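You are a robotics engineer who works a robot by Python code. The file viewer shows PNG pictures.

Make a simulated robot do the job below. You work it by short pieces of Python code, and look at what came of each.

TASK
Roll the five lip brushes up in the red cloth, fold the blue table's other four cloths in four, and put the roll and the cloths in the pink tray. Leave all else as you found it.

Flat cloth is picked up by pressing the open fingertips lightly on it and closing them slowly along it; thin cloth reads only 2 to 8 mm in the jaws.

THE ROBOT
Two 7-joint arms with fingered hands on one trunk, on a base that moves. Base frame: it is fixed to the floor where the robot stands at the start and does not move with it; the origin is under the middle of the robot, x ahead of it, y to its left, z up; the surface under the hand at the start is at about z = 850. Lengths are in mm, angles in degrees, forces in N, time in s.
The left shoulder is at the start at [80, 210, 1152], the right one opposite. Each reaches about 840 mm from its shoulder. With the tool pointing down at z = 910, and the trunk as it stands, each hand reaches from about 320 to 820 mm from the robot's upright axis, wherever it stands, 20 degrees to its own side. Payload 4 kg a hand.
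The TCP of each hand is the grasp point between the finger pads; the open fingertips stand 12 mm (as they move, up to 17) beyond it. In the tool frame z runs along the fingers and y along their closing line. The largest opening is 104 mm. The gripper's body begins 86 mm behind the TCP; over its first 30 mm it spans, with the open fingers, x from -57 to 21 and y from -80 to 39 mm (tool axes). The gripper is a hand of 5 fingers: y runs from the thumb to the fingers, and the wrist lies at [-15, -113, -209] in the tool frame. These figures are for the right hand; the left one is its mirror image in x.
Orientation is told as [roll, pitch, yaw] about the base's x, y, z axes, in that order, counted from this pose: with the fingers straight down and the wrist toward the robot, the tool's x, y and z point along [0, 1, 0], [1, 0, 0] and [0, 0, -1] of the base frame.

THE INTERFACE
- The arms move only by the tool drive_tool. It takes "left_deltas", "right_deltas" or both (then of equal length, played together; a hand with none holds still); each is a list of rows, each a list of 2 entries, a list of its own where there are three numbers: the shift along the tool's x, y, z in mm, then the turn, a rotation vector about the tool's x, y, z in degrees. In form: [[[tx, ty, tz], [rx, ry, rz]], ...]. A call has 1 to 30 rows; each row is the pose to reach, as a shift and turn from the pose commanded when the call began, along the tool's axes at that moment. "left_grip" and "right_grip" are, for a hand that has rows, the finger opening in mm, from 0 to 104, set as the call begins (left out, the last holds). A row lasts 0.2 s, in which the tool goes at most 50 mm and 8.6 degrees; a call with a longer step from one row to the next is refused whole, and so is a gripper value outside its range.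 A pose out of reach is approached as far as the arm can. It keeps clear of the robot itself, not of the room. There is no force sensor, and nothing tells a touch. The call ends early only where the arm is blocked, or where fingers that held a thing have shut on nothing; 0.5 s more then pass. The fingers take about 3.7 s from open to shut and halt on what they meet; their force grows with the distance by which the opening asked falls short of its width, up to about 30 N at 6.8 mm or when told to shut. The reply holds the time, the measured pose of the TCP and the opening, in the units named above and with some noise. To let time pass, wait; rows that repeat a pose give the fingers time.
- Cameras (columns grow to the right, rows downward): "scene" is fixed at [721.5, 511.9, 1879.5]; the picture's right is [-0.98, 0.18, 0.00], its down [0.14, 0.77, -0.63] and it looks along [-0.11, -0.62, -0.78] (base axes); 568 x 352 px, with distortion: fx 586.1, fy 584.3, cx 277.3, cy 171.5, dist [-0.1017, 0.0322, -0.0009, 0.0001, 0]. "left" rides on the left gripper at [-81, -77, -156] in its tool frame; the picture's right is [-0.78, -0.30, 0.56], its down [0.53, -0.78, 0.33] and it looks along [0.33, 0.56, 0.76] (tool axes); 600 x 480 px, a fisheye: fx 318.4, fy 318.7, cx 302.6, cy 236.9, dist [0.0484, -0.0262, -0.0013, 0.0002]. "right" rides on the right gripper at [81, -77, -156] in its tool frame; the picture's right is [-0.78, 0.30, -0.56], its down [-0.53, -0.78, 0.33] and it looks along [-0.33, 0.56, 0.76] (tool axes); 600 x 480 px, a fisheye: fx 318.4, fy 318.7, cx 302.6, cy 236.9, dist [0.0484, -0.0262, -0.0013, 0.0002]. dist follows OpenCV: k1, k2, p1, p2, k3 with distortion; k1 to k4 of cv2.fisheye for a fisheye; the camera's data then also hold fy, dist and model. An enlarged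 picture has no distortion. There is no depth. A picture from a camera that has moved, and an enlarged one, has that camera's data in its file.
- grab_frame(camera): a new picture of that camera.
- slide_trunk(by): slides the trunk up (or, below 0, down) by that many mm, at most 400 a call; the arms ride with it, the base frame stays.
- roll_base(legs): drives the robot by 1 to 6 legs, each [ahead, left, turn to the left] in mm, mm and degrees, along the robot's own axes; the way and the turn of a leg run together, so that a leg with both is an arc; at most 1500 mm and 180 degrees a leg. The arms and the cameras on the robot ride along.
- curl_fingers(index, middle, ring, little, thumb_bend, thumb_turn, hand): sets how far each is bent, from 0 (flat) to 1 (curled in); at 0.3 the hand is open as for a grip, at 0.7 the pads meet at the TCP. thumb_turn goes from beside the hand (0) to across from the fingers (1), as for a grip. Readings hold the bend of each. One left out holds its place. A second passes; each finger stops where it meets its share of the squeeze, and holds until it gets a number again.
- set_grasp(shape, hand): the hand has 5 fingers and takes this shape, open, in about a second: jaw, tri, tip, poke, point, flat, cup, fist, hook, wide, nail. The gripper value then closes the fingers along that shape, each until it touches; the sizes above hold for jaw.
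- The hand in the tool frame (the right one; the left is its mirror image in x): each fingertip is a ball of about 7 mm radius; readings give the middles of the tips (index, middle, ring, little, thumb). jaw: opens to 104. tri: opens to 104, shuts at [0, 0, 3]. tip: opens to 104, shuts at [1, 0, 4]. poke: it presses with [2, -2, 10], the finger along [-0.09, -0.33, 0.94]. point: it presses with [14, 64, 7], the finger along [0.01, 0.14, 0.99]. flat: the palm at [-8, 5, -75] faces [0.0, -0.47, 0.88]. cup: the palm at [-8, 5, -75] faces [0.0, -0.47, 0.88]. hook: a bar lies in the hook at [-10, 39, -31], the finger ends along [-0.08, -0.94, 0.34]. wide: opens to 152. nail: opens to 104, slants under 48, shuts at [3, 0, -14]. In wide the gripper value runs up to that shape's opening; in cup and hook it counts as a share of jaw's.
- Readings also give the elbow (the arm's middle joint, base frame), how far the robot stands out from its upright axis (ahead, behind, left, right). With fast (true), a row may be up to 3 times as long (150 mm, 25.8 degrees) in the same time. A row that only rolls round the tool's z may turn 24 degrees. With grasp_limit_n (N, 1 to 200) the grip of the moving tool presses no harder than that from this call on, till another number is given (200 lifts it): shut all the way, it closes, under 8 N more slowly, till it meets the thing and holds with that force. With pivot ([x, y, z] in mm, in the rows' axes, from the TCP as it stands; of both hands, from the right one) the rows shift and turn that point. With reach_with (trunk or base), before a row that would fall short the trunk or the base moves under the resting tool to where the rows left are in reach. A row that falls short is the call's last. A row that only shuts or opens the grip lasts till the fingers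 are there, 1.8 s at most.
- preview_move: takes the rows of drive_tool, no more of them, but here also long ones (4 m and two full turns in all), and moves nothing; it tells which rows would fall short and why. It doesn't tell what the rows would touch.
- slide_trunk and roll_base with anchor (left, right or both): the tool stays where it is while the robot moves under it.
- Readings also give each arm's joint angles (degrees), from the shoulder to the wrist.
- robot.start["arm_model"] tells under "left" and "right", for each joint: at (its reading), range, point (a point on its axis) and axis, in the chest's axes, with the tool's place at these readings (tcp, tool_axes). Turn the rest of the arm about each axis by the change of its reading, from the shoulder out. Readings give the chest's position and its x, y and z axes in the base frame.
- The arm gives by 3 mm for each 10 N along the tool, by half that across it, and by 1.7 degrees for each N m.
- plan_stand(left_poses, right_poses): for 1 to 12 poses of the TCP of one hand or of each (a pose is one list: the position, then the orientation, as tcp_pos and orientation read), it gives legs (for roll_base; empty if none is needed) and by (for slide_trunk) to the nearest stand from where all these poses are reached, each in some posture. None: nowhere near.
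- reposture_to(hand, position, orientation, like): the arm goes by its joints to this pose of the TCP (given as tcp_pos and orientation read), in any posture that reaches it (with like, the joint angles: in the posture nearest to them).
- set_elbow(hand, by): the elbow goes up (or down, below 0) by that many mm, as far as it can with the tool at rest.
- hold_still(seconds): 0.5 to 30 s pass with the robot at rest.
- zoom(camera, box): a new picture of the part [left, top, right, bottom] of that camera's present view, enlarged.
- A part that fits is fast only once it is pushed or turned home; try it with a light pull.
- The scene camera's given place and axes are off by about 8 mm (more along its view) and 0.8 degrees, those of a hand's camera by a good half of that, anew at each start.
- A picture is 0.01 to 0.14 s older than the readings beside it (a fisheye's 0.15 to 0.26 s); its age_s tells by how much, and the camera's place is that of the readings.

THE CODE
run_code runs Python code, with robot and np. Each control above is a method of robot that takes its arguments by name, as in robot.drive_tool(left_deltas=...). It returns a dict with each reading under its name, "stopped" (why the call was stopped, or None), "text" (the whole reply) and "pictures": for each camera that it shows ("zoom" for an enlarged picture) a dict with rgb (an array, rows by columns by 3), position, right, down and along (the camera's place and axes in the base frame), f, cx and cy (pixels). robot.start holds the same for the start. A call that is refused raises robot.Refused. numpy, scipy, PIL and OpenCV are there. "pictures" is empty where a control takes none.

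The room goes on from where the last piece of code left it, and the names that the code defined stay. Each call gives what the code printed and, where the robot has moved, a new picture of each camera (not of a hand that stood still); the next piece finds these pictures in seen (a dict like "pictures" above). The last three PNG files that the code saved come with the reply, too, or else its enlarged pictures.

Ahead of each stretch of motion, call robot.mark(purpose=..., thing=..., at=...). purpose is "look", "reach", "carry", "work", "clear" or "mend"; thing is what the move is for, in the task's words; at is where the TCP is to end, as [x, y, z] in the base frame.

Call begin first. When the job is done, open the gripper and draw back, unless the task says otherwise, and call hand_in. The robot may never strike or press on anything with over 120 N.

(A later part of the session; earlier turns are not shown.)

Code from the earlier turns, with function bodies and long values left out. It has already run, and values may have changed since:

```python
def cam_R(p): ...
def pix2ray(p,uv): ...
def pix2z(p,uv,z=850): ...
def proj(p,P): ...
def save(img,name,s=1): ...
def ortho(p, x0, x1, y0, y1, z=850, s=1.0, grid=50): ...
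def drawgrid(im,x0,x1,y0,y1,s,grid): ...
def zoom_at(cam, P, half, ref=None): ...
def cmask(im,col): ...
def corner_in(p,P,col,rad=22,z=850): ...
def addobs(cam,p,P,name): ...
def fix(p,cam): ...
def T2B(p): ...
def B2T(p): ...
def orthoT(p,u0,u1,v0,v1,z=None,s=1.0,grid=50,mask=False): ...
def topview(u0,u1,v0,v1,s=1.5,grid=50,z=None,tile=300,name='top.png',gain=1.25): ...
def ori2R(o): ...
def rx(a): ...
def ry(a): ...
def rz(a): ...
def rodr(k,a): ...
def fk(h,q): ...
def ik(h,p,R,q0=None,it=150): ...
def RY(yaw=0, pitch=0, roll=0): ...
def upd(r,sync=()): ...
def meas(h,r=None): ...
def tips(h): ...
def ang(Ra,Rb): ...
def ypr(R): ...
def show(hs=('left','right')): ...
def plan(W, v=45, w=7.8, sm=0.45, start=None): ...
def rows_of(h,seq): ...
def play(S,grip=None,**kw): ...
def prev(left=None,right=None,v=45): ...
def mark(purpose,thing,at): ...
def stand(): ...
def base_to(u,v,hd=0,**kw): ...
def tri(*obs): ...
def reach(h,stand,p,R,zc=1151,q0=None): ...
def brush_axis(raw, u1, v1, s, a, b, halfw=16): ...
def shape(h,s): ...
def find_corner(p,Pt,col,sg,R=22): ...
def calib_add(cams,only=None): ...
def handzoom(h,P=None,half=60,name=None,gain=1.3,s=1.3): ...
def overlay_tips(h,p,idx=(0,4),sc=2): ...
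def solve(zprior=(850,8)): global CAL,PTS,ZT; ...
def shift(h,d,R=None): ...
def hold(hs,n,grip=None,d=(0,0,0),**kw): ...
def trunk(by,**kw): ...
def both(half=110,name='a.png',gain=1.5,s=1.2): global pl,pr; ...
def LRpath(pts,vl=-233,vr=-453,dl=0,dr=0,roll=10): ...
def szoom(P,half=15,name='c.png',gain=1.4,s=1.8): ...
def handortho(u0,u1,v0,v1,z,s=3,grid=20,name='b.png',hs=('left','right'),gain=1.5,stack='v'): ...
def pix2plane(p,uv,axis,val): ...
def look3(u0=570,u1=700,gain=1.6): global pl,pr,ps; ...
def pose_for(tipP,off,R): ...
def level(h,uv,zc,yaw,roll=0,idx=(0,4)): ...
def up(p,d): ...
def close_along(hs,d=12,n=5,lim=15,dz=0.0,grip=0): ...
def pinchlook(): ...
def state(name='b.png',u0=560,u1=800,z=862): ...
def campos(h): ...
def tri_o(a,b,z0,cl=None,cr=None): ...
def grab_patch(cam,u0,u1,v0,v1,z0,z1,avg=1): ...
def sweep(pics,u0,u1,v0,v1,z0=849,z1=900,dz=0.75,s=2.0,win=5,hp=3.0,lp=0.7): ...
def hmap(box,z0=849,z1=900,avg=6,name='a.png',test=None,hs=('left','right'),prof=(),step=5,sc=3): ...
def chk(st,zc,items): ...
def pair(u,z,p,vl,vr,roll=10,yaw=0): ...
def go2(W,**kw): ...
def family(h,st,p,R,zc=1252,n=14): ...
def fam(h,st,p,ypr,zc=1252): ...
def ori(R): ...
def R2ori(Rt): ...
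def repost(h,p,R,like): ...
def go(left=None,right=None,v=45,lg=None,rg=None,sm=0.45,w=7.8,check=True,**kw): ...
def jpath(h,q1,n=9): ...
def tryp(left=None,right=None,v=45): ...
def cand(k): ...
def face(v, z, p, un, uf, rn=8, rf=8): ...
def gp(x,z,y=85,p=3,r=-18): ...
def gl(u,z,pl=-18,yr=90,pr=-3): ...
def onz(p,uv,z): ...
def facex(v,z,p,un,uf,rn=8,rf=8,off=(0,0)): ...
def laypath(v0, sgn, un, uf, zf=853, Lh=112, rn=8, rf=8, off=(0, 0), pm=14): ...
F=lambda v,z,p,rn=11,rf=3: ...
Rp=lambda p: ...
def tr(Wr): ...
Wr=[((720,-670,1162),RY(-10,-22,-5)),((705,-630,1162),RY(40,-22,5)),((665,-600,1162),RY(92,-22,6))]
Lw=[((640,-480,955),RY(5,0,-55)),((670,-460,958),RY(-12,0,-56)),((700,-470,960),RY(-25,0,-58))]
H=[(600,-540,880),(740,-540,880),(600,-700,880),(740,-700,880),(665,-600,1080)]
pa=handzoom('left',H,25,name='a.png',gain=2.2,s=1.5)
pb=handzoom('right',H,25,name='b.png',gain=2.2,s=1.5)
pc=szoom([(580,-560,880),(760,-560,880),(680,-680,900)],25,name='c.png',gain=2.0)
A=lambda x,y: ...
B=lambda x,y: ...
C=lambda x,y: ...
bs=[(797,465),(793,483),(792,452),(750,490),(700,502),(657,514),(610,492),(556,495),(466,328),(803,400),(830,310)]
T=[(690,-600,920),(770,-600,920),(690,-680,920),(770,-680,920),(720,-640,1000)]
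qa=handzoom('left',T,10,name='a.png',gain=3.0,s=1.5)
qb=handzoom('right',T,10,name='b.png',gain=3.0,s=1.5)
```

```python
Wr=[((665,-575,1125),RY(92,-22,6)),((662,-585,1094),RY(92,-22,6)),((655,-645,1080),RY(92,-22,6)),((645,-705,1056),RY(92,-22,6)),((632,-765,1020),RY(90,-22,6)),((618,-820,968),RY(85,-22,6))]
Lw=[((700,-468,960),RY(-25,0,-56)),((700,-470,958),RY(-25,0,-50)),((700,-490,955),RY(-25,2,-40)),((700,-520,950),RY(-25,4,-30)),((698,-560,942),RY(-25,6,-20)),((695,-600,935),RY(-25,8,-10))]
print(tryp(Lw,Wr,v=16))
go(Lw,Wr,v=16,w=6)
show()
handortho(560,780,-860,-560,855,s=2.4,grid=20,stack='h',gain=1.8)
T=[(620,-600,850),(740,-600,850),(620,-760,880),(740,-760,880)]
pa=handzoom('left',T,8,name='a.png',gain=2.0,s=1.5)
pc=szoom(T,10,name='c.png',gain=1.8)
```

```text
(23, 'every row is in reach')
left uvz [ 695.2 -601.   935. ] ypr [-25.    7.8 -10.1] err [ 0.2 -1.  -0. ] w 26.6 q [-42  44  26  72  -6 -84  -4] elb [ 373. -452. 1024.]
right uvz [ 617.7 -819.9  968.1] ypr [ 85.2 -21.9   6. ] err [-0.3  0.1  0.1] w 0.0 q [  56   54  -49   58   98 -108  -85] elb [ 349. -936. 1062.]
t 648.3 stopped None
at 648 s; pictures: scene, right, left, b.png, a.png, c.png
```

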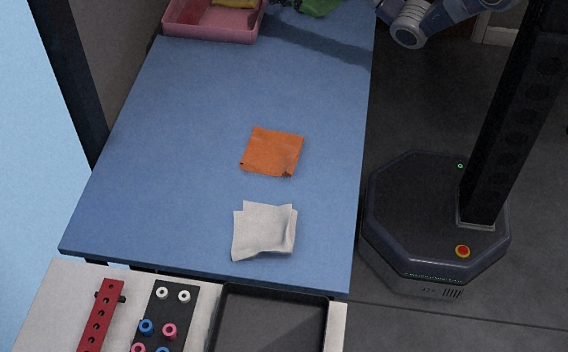

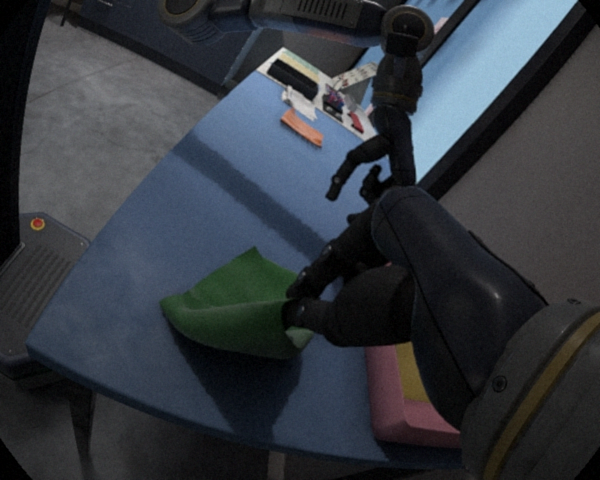

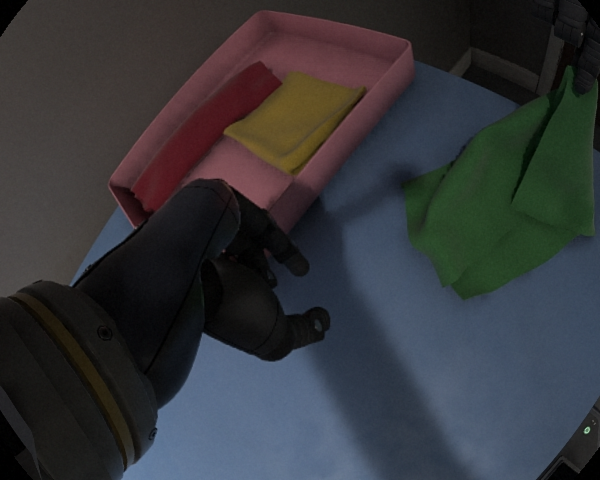

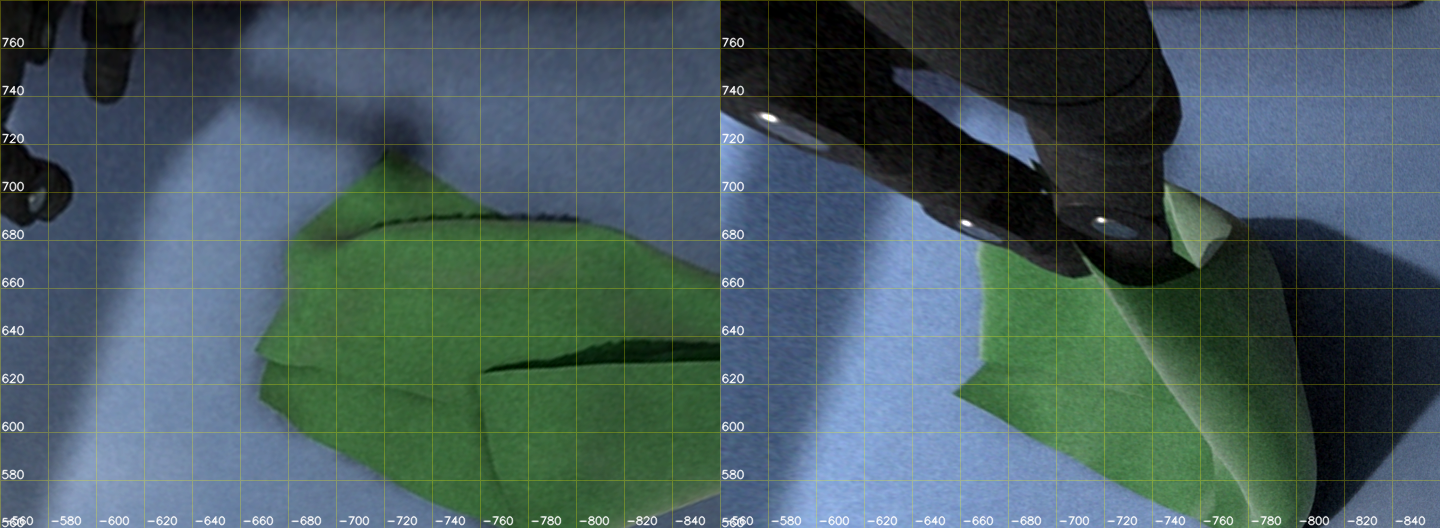

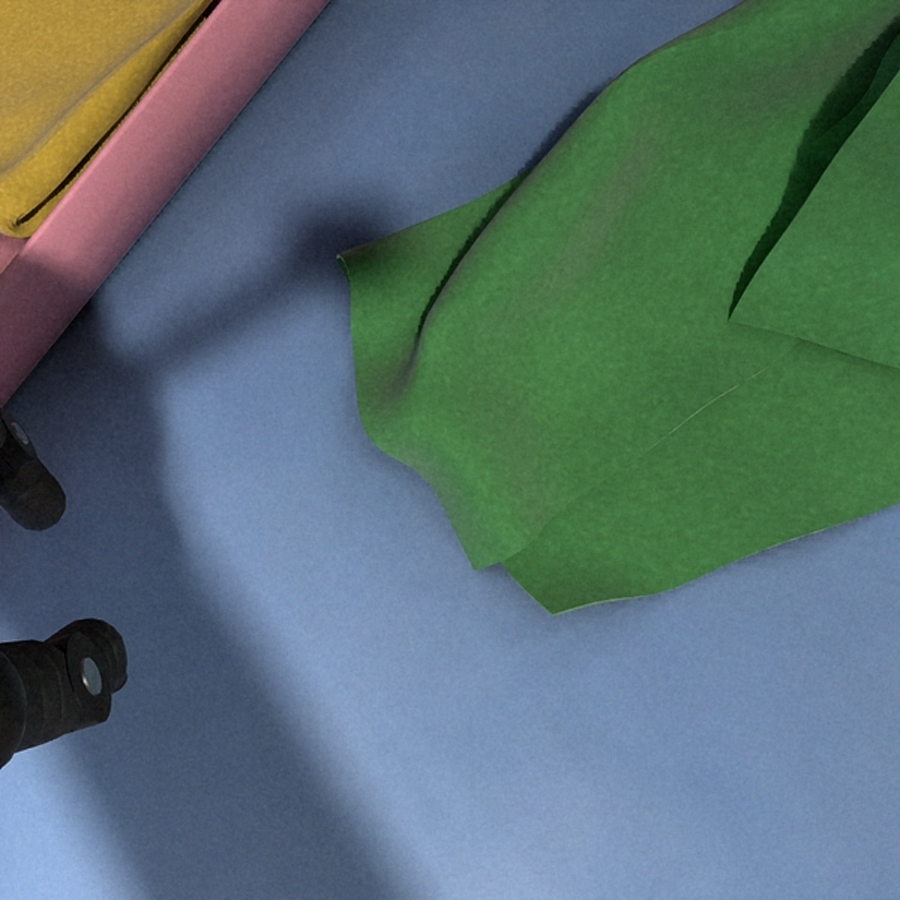

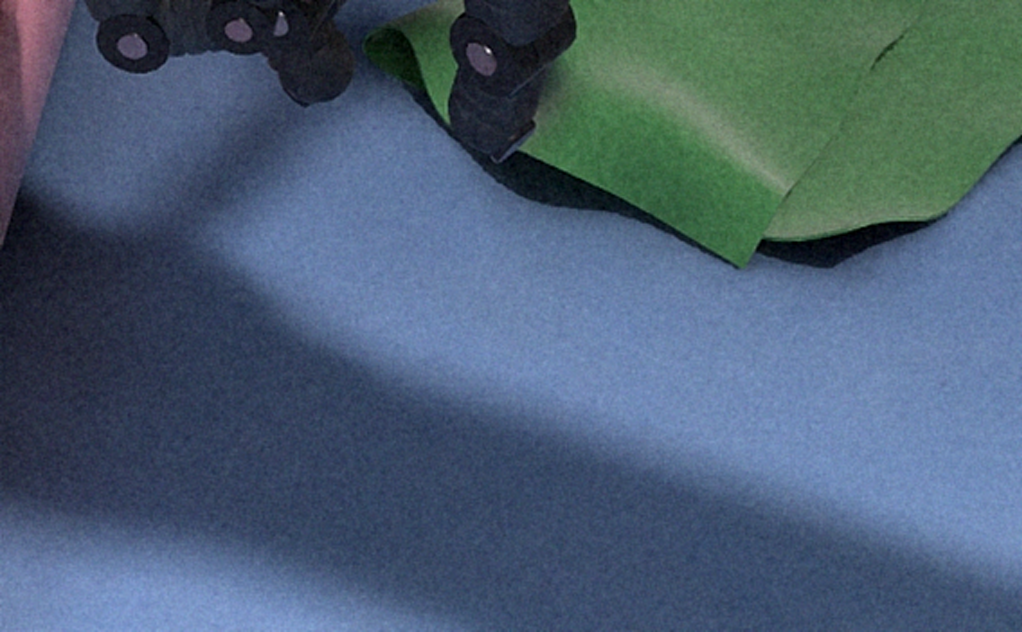

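```python
A=lambda x,y:(pa,(x/1.5,y/1.5)); C=lambda x,y:(pc,(x/1.8,y/1.8))
print(tri(A(338,258),C(366,40)),tri(A(476,570),C(741,267)),tri(A(553,612),C(830,237)))
yw=-27; n=np.array([np.cos(np.radians(yw)),np.sin(np.radians(yw)),0])
e=np.array([707.,-729,0]); a=(e+n*(9-15)+[0,0,862.6],RY(yw,8,-8)); print(a[0])
mark('mend','green cloth',a[0])
go([up(a,(0,25,48)),up(a,n*3+[0,0,18])],v=[25,12],lg=15,grasp_limit_n=5)
show(['left']); print(tips('left')[[0,4]].round(1))
pa=handzoom('left',[(670,-690,850),(730,-690,850),(670,-770,880),(730,-770,880)],10,name='a.png',gain=2.2,s=1.3)
pc=szoom([(670,-690,850),(730,-690,850),(670,-750,860),(730,-750,860)],10,name='c.png',gain=2.0)
handortho(650,750,-790,-670,856,s=5,grid=10,hs=('left',),gain=2.0)
```

```text
(array([ 717. , -720.7,  857.1]), [0.1, 0.1]) (array([ 633.3, -666.5,  851.2]), [0.3, 0.3]) (array([ 614.7, -667.2,  860.1]), [1.1, 1.1])
[ 701.65396085 -726.276057    862.6       ]
left uvz [ 704.  -727.8  880.3] ypr [-26.8   8.2  -7.9] err [-0.3 -0.2 -0.3] w 14.1 q [-46  56  22  38 -14 -63   8] elb [ 393. -491. 1069.]
t 650.6 stopped None
[[ 715.6 -735.5  874.9]
 [ 689.2 -720.8  879.6]]
at 651 s; pictures: scene, left, a.png, c.png, b.png
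```

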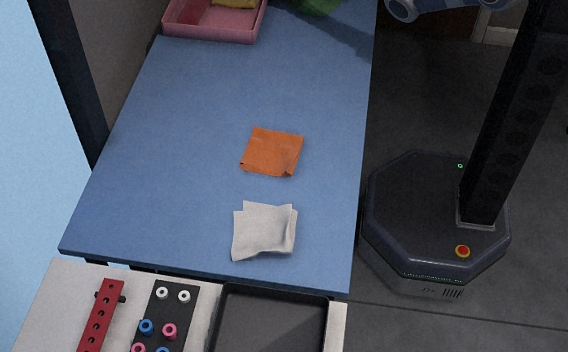

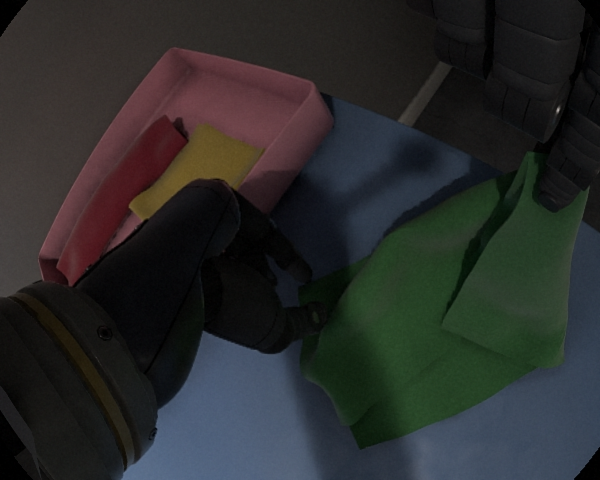

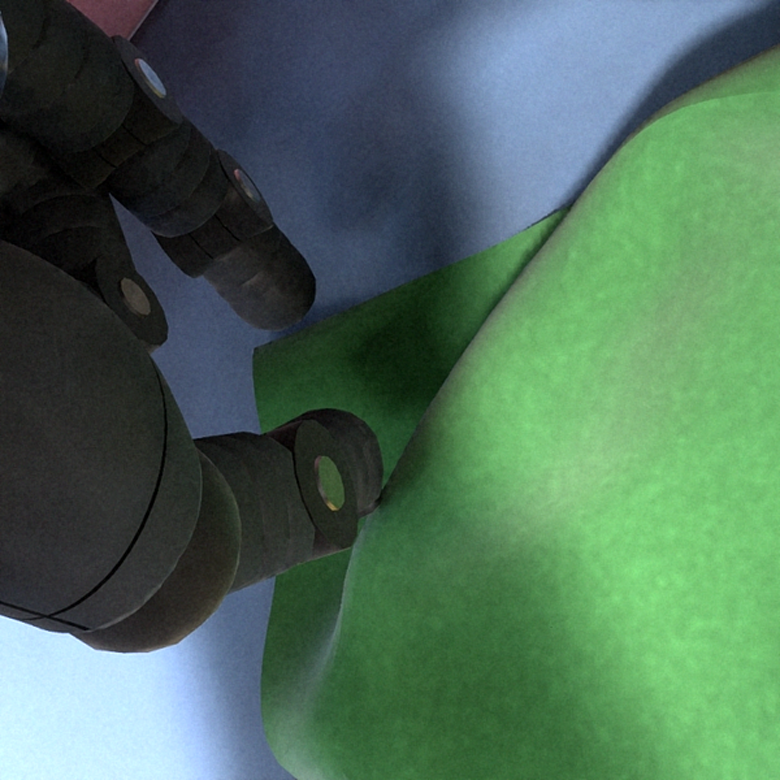

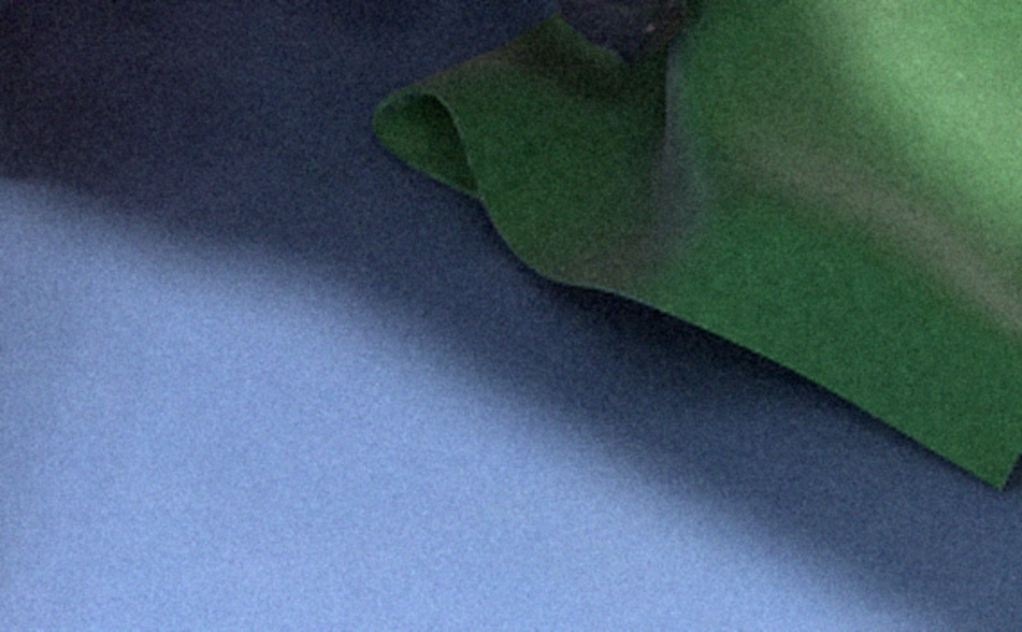

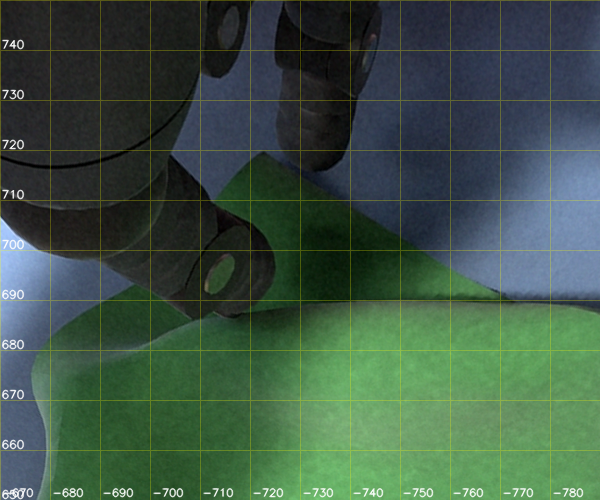

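```python
a=(np.array([707,-730.5,862.0]),RY(-28,8,-8))
go([up(a,(1.5,-0.7,7)),a],v=[8,4],grasp_limit_n=5)
show(['left']); print(tips('left')[[0,4]].round(1))
close_along(['left'],d=-6,n=3,lim=10,grip=0,dz=-0.8)
show(['left']); print(tips('left')[[0,4]].round(1))
go([shift('left',(-2,2,10)),shift('left',(-10,12,30))],v=[5,10])
pa=handzoom('left',[(670,-690,870),(730,-690,870),(670,-770,900),(730,-770,900)],15,name='a.png',gain=2.2,s=1.3)
pc=szoom([(640,-660,850),(730,-660,850),(670,-750,860),(730,-750,860)],10,name='c.png',gain=2.0)
```

```text
left uvz [ 707.7 -731.5  863.7] ypr [-28.1   8.   -8.1] err [ 0.7 -1.   1.7] w 14.2 q [-45  57  22  33 -14 -59   7] elb [ 398. -491. 1073.]
t 651.8 stopped None
[[ 719.2 -739.4  858.3]
 [ 693.  -724.2  862.9]]
left uvz [ 702.4 -729.   862.7] ypr [-28.1   8.   -8.2] err [ 0.7 -1.3  1.5] w 0.0 q [-46  56  22  36 -13 -60   7] elb [ 393. -488. 1067.]
t 653.1 stopped None
[[ 705.8 -732.7  858.5]
 [ 697.5 -726.8  858.9]]
at 655 s; pictures: scene, left, a.png, c.png
```

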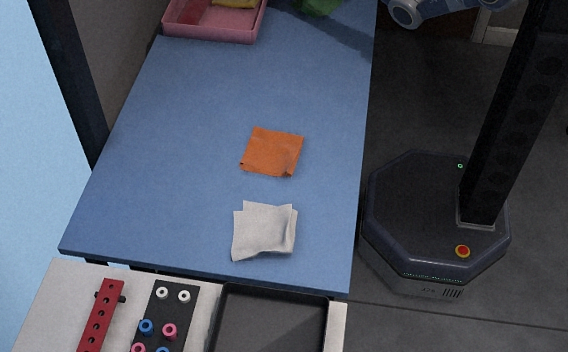

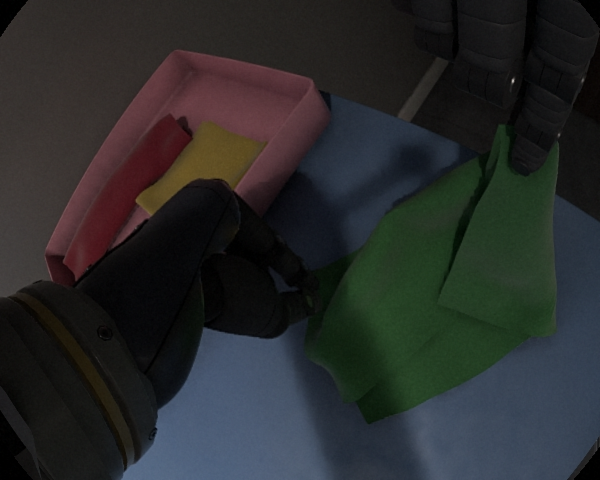

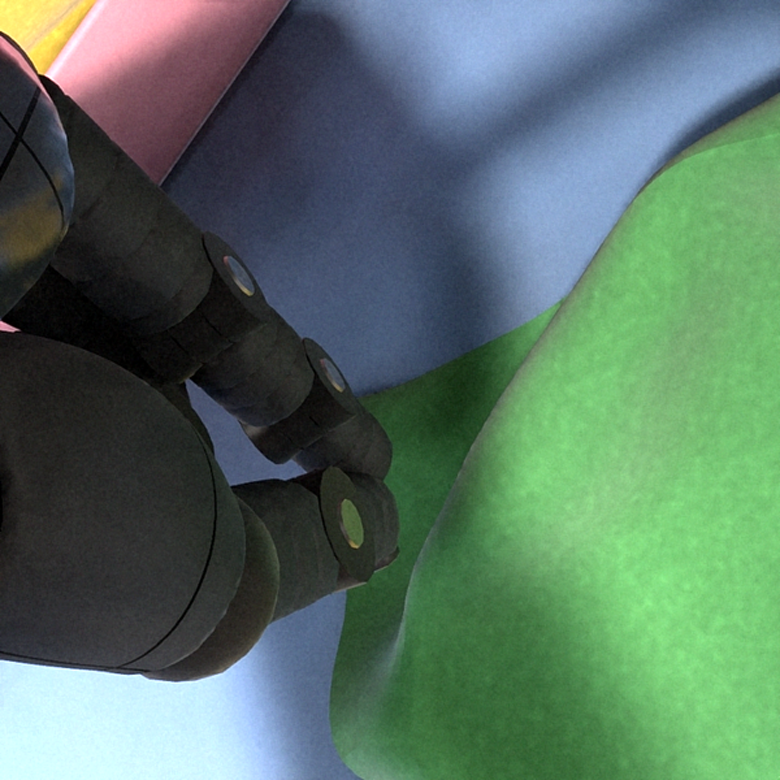

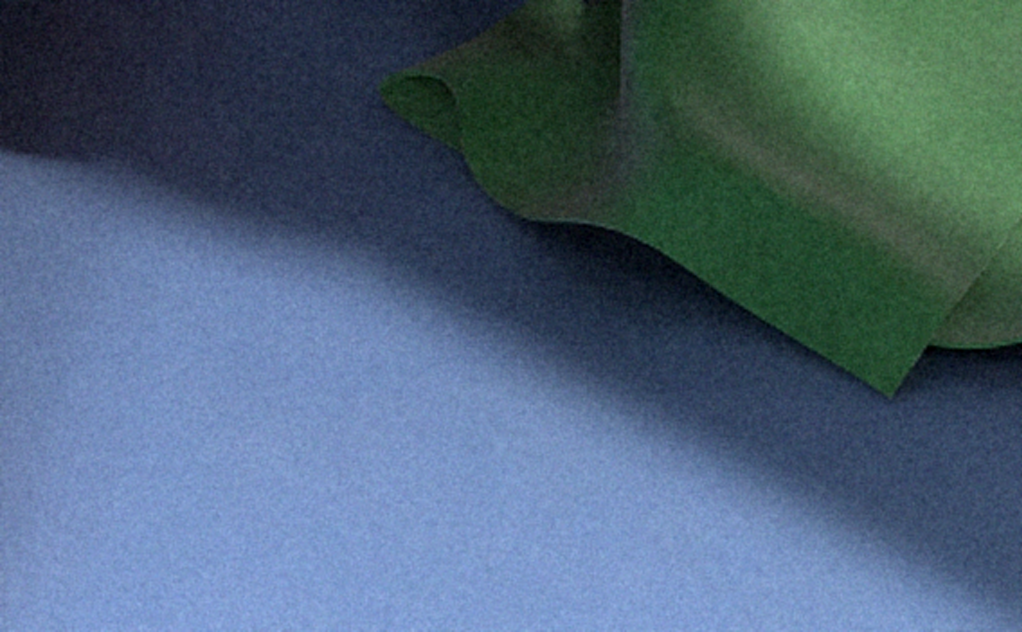

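```python
print(onz(pc,(380/1.8,92/1.8),856))
handortho(650,750,-790,-670,856,s=5,grid=10,hs=('left',),gain=2.0)
topview(650,750,-770,-660,s=5,grid=10,z=856,gain=2.2)
show(['left'])
```

```text
[ 713.2 -715.9  856. ]
left uvz [ 691.4 -716.7  890.7] ypr [-28.1   8.1  -8.1] err [-0.3 -1.1 -0.5] w 0.0 q [-47  53  22  46 -12 -68   6] elb [ 381. -486. 1055.]
t 655.1 stopped None
at 655 s; pictures: b.png, top.png
```

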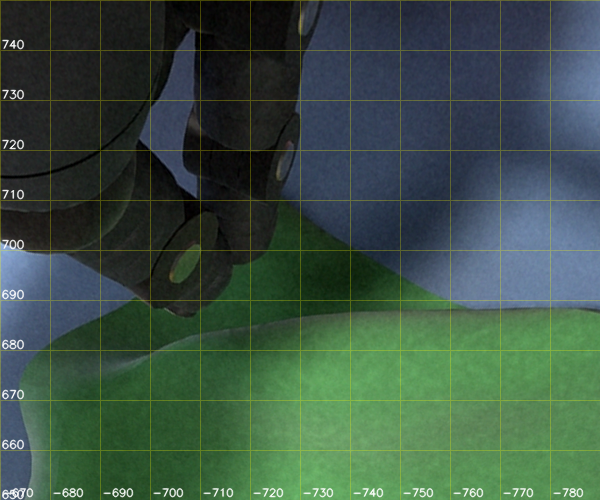

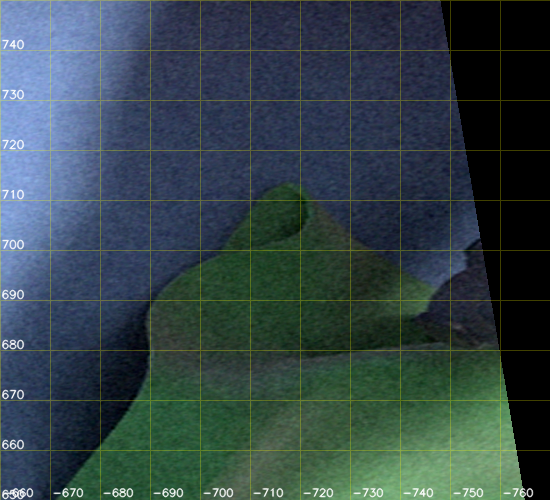

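```python
n=np.array([0.875,-0.485,0])
a=(np.array([699.5,-724.5,859.6]),RY(-29,3,-8))
go([(a[0]+n*9+[0,0,24],RY(-29,5,-8)),(a[0]+n*5+[0,0,10],a[1]),(a[0]+[0,0,7],a[1]),a],v=[7,7,5,4],lg=24,grasp_limit_n=5)
show(['left']); print(tips('left')[[0,4]].round(1))
pa=handzoom('left',[(670,-690,850),(730,-690,850),(670,-770,880),(730,-770,880)],10,name='b.png',gain=2.2,s=1.3)
close_along(['left'],d=-11,n=4,lim=10,grip=0,dz=0.3)
show(['left']); print(tips('left')[[0,4]].round(1))
pa=handzoom('left',[(670,-690,850),(730,-690,850),(670,-770,880),(730,-770,880)],10,name='a.png',gain=2.2,s=1.3)
pc=szoom([(640,-660,850),(730,-660,850),(670,-750,860),(730,-750,860)],10,name='c.png',gain=2.0)
```

```text
left uvz [ 700.6 -726.2  862.5] ypr [-28.9   2.6  -7.9] err [ 1.1 -1.7  2.9] w 25.5 q [-47  50  21  44 -11 -57   5] elb [ 374. -479. 1044.]
t 657.7 stopped None
[[ 715.6 -735.4  857.2]
 [ 682.4 -715.3  860.7]]
left uvz [ 690.8 -720.   862.6] ypr [-28.9   2.9  -7.8] err [ 0.9 -0.8  2.7] w 0.0 q [-48  48  21  48 -11 -59   5] elb [ 365. -475. 1035.]
t 659.2 stopped None
[[ 692.4 -724.1  858.9]
 [ 681.8 -715.4  860.2]]
at 660 s; pictures: scene, left, b.png, a.png, c.png
```

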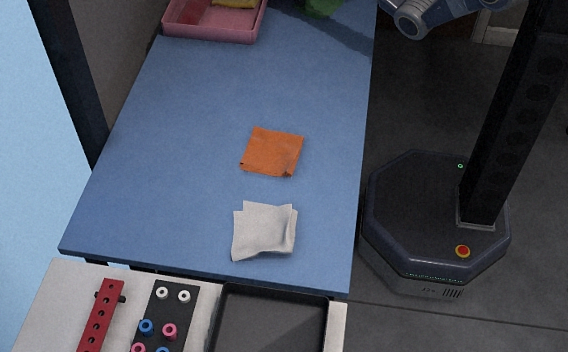

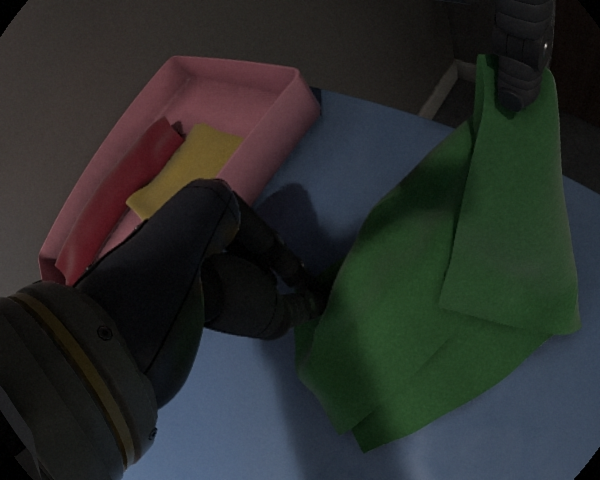

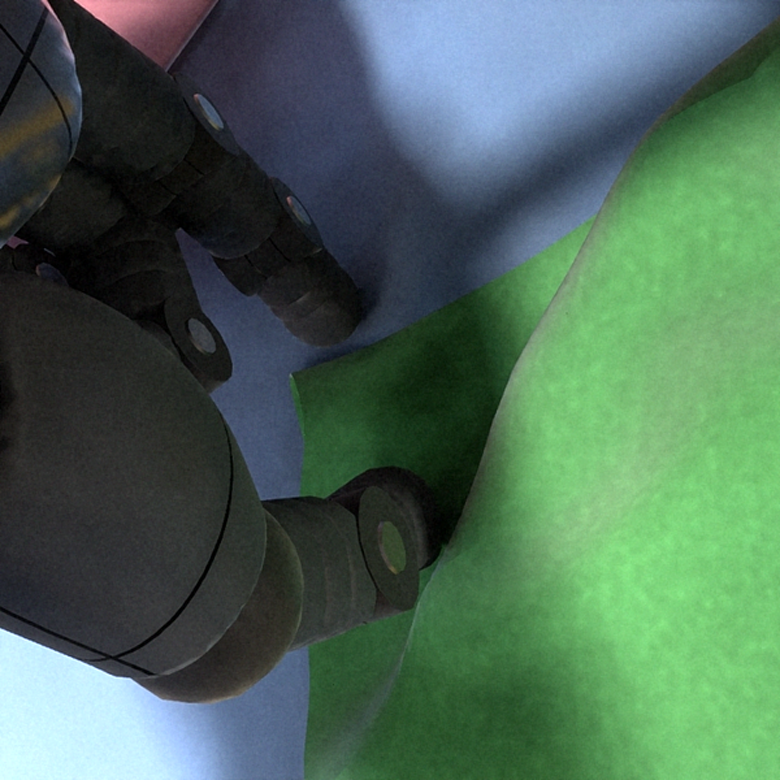

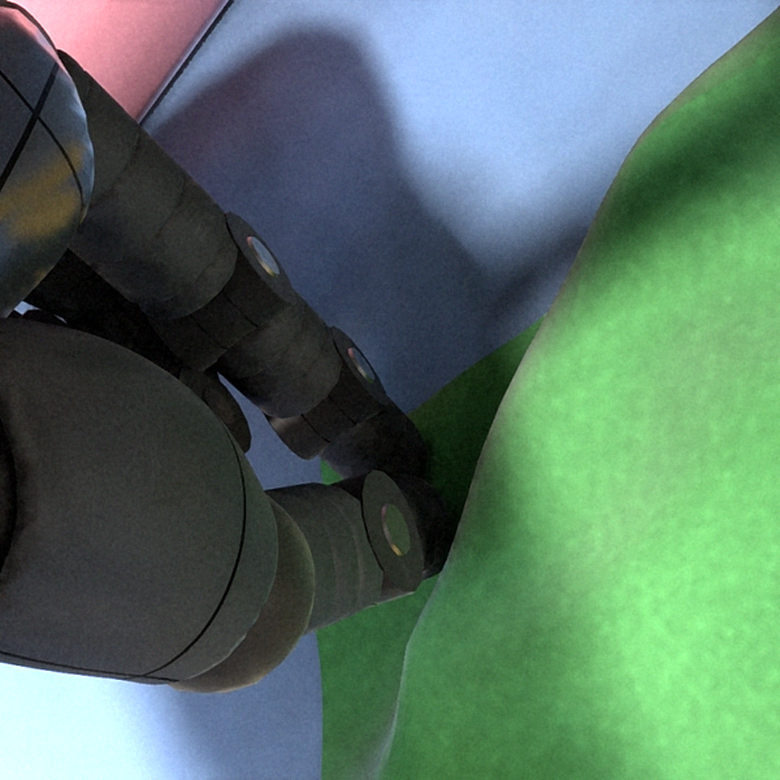

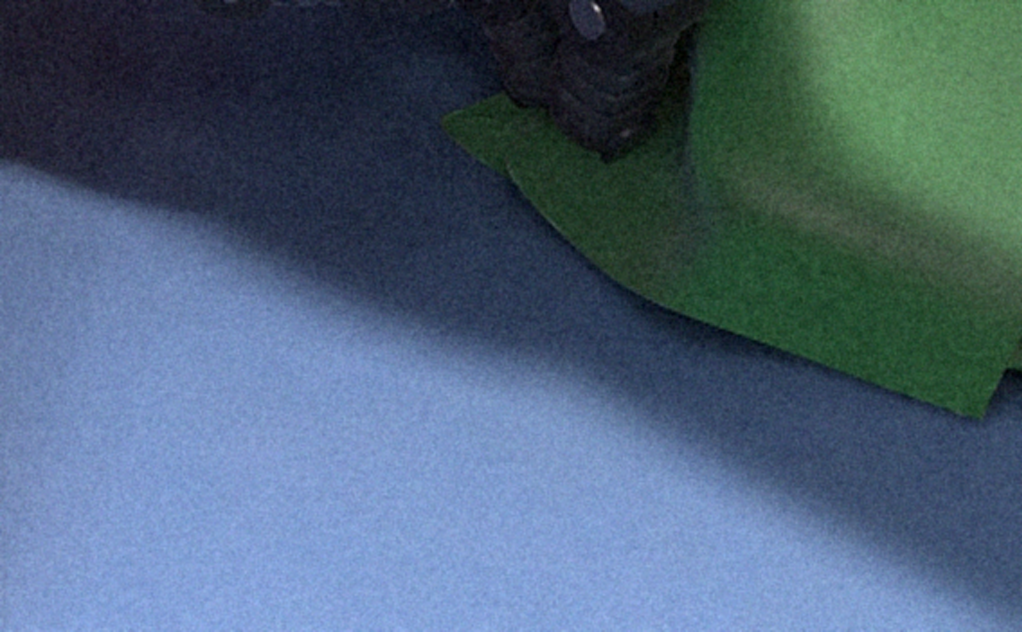

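```python
print(onz(pc,(441/1.8,122/1.8),854))
go([shift('left',(1,0,14),RY(-29,-1.5,-8))],v=4,lg=24,grasp_limit_n=5)
hold(['left'],1)
show(['left']); print(tips('left')[[0,4]].round(1))
handortho(640,740,-780,-660,855,s=5,grid=10,hs=('left',),gain=2.0)
topview(640,740,-770,-660,s=5,grid=10,z=855,gain=2.2)
```

```text
[ 703.7 -712.9  854. ]
left uvz [ 690.3 -719.4  873.4] ypr [-28.9  -1.3  -7.9] err [-0.6 -0.2 -0.5] w 21.9 q [-50  44  21  55 -10 -58   5] elb [ 353. -467. 1023.]
t 661.6 stopped None
[[ 707.2 -728.9  869.8]
 [ 672.9 -710.5  870. ]]
at 662 s; pictures: scene, left, b.png, top.png
```

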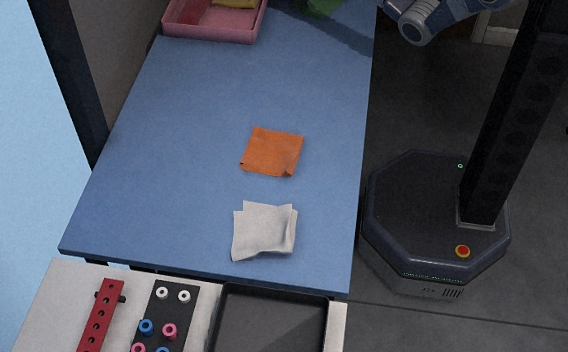

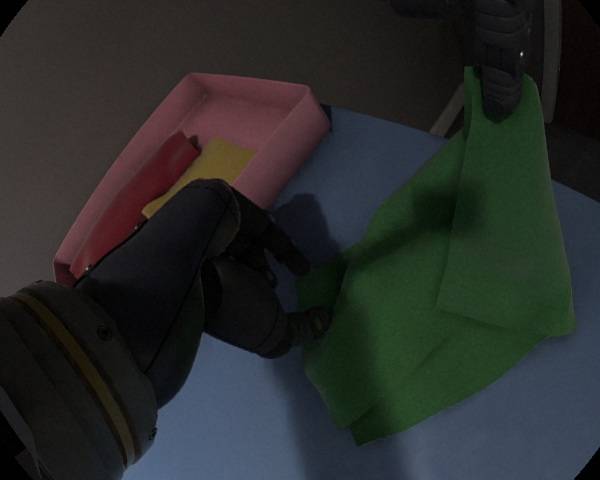

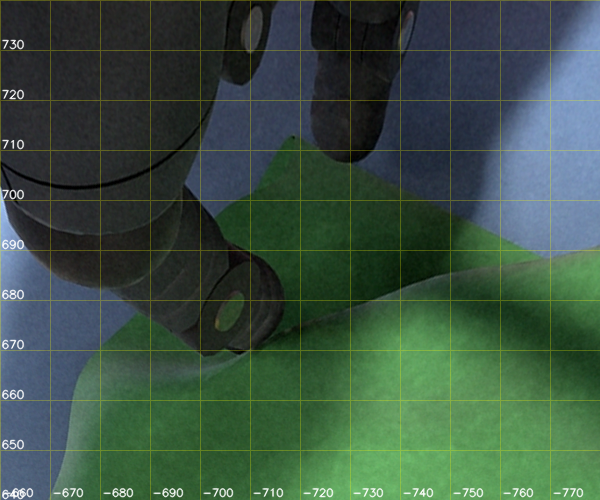

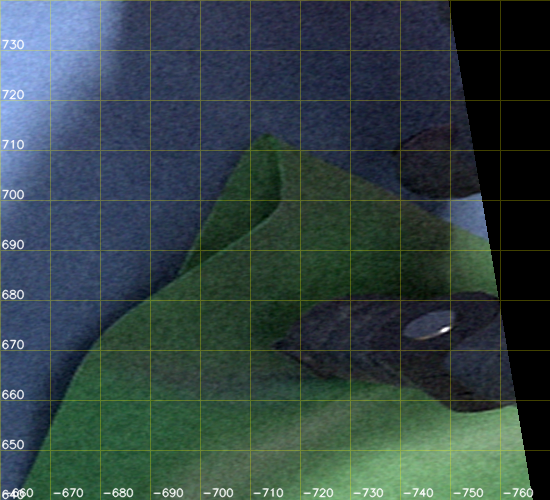

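```python
a=(np.array([697.5,-723,858.6]),RY(-27,-1.8,-8))
go([up(a,9),a],v=[7,4],grasp_limit_n=5)
show(['left']); print(tips('left')[[0,4]].round(1))
close_along(['left'],d=-11,n=5,lim=10,grip=0,dz=0.2)
show(['left']); print(tips('left')[[0,4]].round(1))
pa=handzoom('left',[(670,-690,850),(730,-690,850),(670,-770,880),(730,-770,880)],10,name='a.png',gain=2.2,s=1.3)
pc=szoom([(640,-660,850),(730,-660,850),(670,-750,860),(730,-750,860)],10,name='c.png',gain=2.0)
```

```text
left uvz [ 697.2 -723.9  863.7] ypr [-27.   -1.9  -8.2] err [-0.3 -0.9  5.1] w 22.6 q [-49  45  21  51 -12 -54   8] elb [ 356. -470. 1026.]
t 662.8 stopped None
[[ 714.5 -732.9  860.3]
 [ 679.6 -715.6  860.1]]
left uvz [ 687.8 -719.4  863.8] ypr [-27.   -2.   -8.2] err [ 0.1 -1.4  5. ] w 0.0 q [-50  43  21  54 -11 -56   8] elb [ 348. -465. 1019.]
t 664.4 stopped None
[[ 692.  -724.6  859.3]
 [ 683.7 -717.8  859.6]]
at 664 s; pictures: scene, left, a.png, c.png
```

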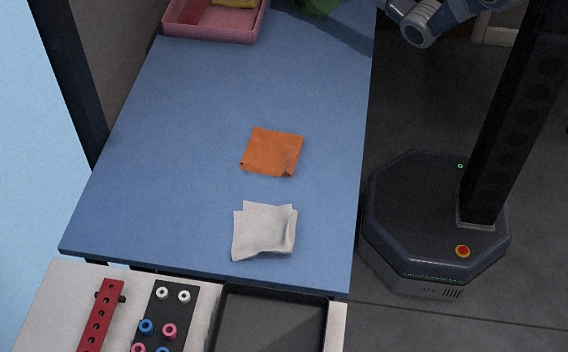

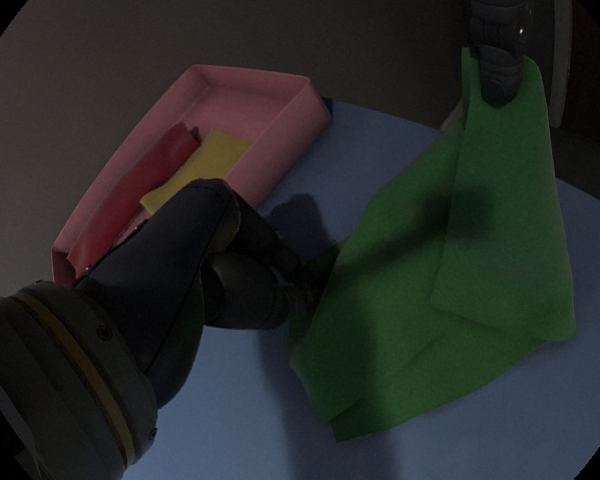

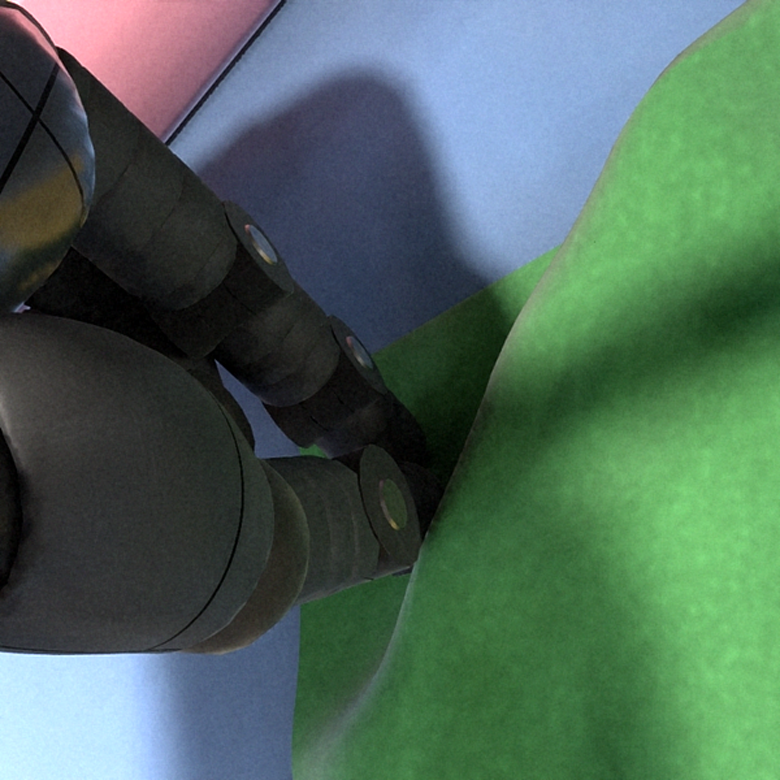

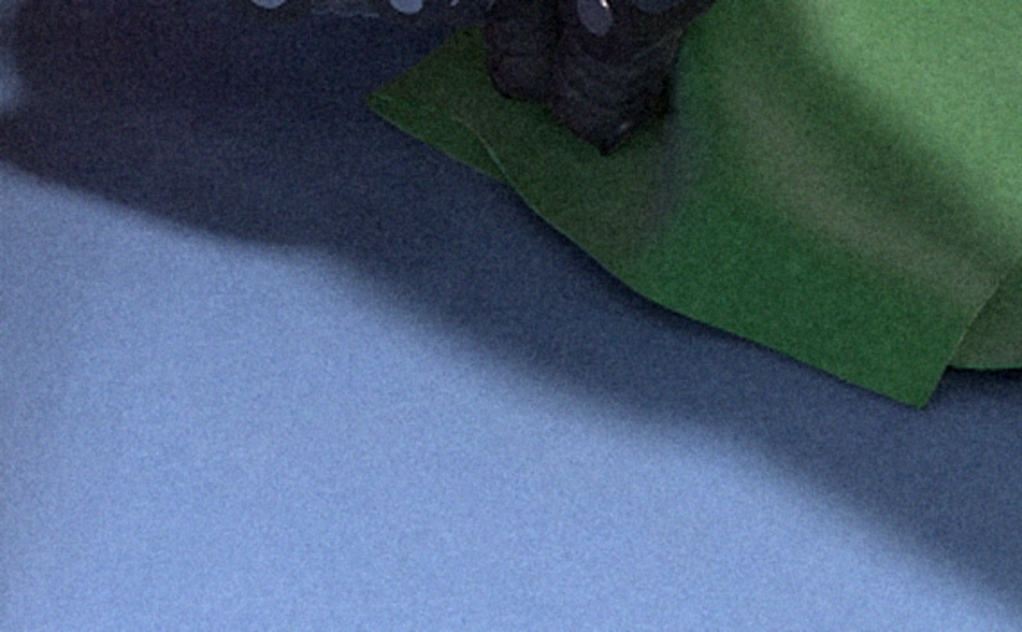

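```python
go([shift('left',(7,-3.5,14),RY(-27,1.7,-8))],v=4,lg=28,grasp_limit_n=5)
hold(['left'],1)
show(['left']); print(tips('left')[[0,4]].round(1))
handortho(600,740,-780,-640,855,s=5,grid=10,hs=('left',),gain=2.0)
topview(600,740,-770,-640,s=5,grid=10,z=855,gain=2.2)
```

```text
left uvz [ 694.8 -722.1  872.5] ypr [-26.9   1.7  -7.9] err [ 0.1 -0.6 -0.3] w 28.5 q [-49  48  21  50 -12 -59   8] elb [ 363. -475. 1035.]
t 666.5 stopped None
[[ 712.1 -733.6  867.9]
 [ 675.5 -712.7  870.6]]
at 667 s; pictures: scene, left, b.png, top.png
```

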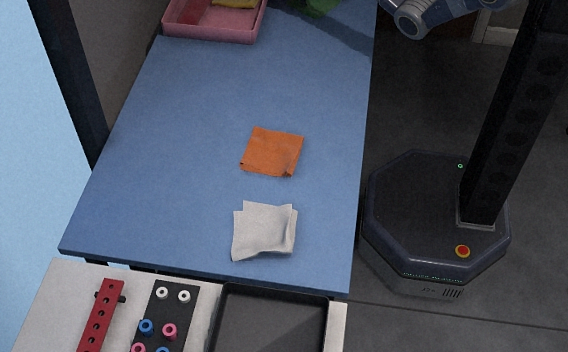

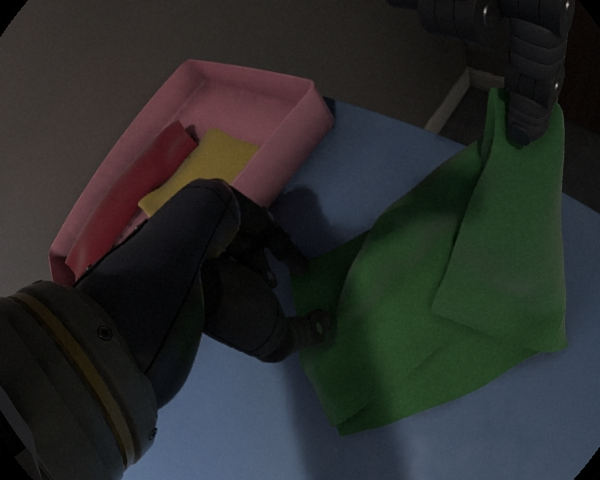

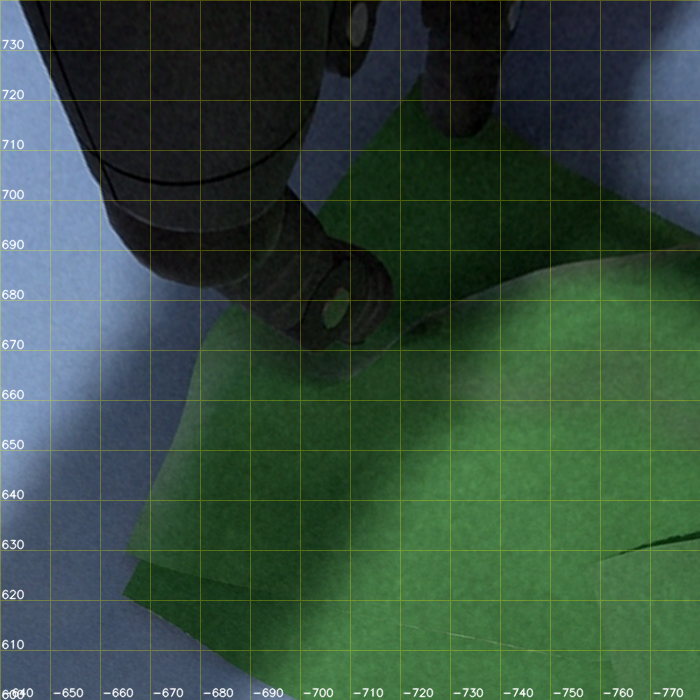

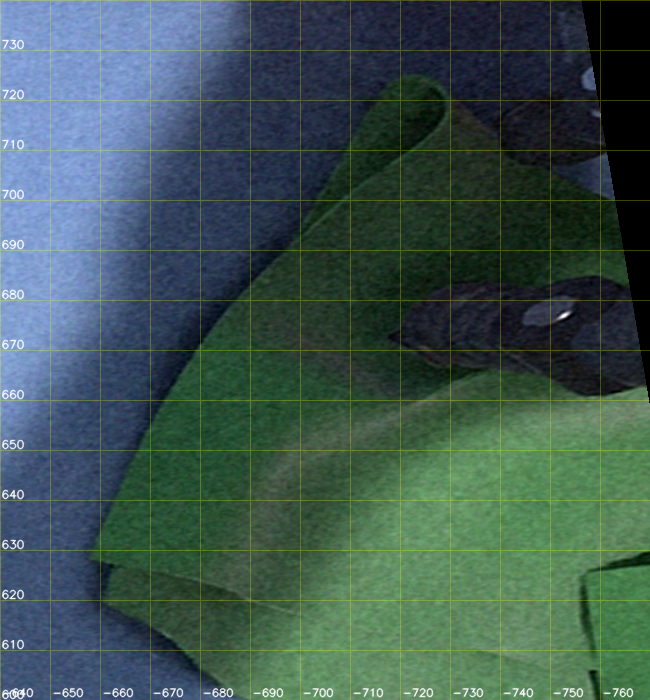

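```python
n=np.array([0.839,-0.545,0])
a=(np.array([709.5,-731.5,858.4]),RY(-33,1.6,-8))
go([up(a,16),up(a,8),a],v=[8,6,4],lg=23,grasp_limit_n=5)
show(['left']); print(tips('left')[[0,4]].round(1))
close_along(['left'],d=-11,n=5,lim=10,grip=0,dz=0.2)
show(['left']); print(tips('left')[[0,4]].round(1))
pa=handzoom('left',[(670,-690,850),(730,-690,850),(670,-770,880),(730,-770,880)],10,name='a.png',gain=2.6,s=1.3)
pc=szoom([(640,-660,850),(730,-660,850),(670,-750,860),(730,-750,860)],10,name='c.png',gain=2.3)
```

```text
left uvz [ 710.2 -732.8  862.2] ypr [-33.    1.5  -8.1] err [ 0.7 -1.3  3.8] w 23.9 q [-45  52  20  40  -8 -54   0] elb [ 386. -479. 1052.]
t 668.3 stopped None
[[ 725.5 -742.4  857.1]
 [ 694.1 -722.4  860.3]]
left uvz [ 701.1 -726.3  863.1] ypr [-32.9   1.4  -8.1] err [ 0.8 -0.8  4.5] w 0.0 q [-47  50  23  45  -8 -56  -1] elb [ 374. -478. 1043.]
t 670.0 stopped None
[[ 703.6 -730.1  859.6]
 [ 695.  -723.3  859.1]]
at 670 s; pictures: scene, left, a.png, c.png
```

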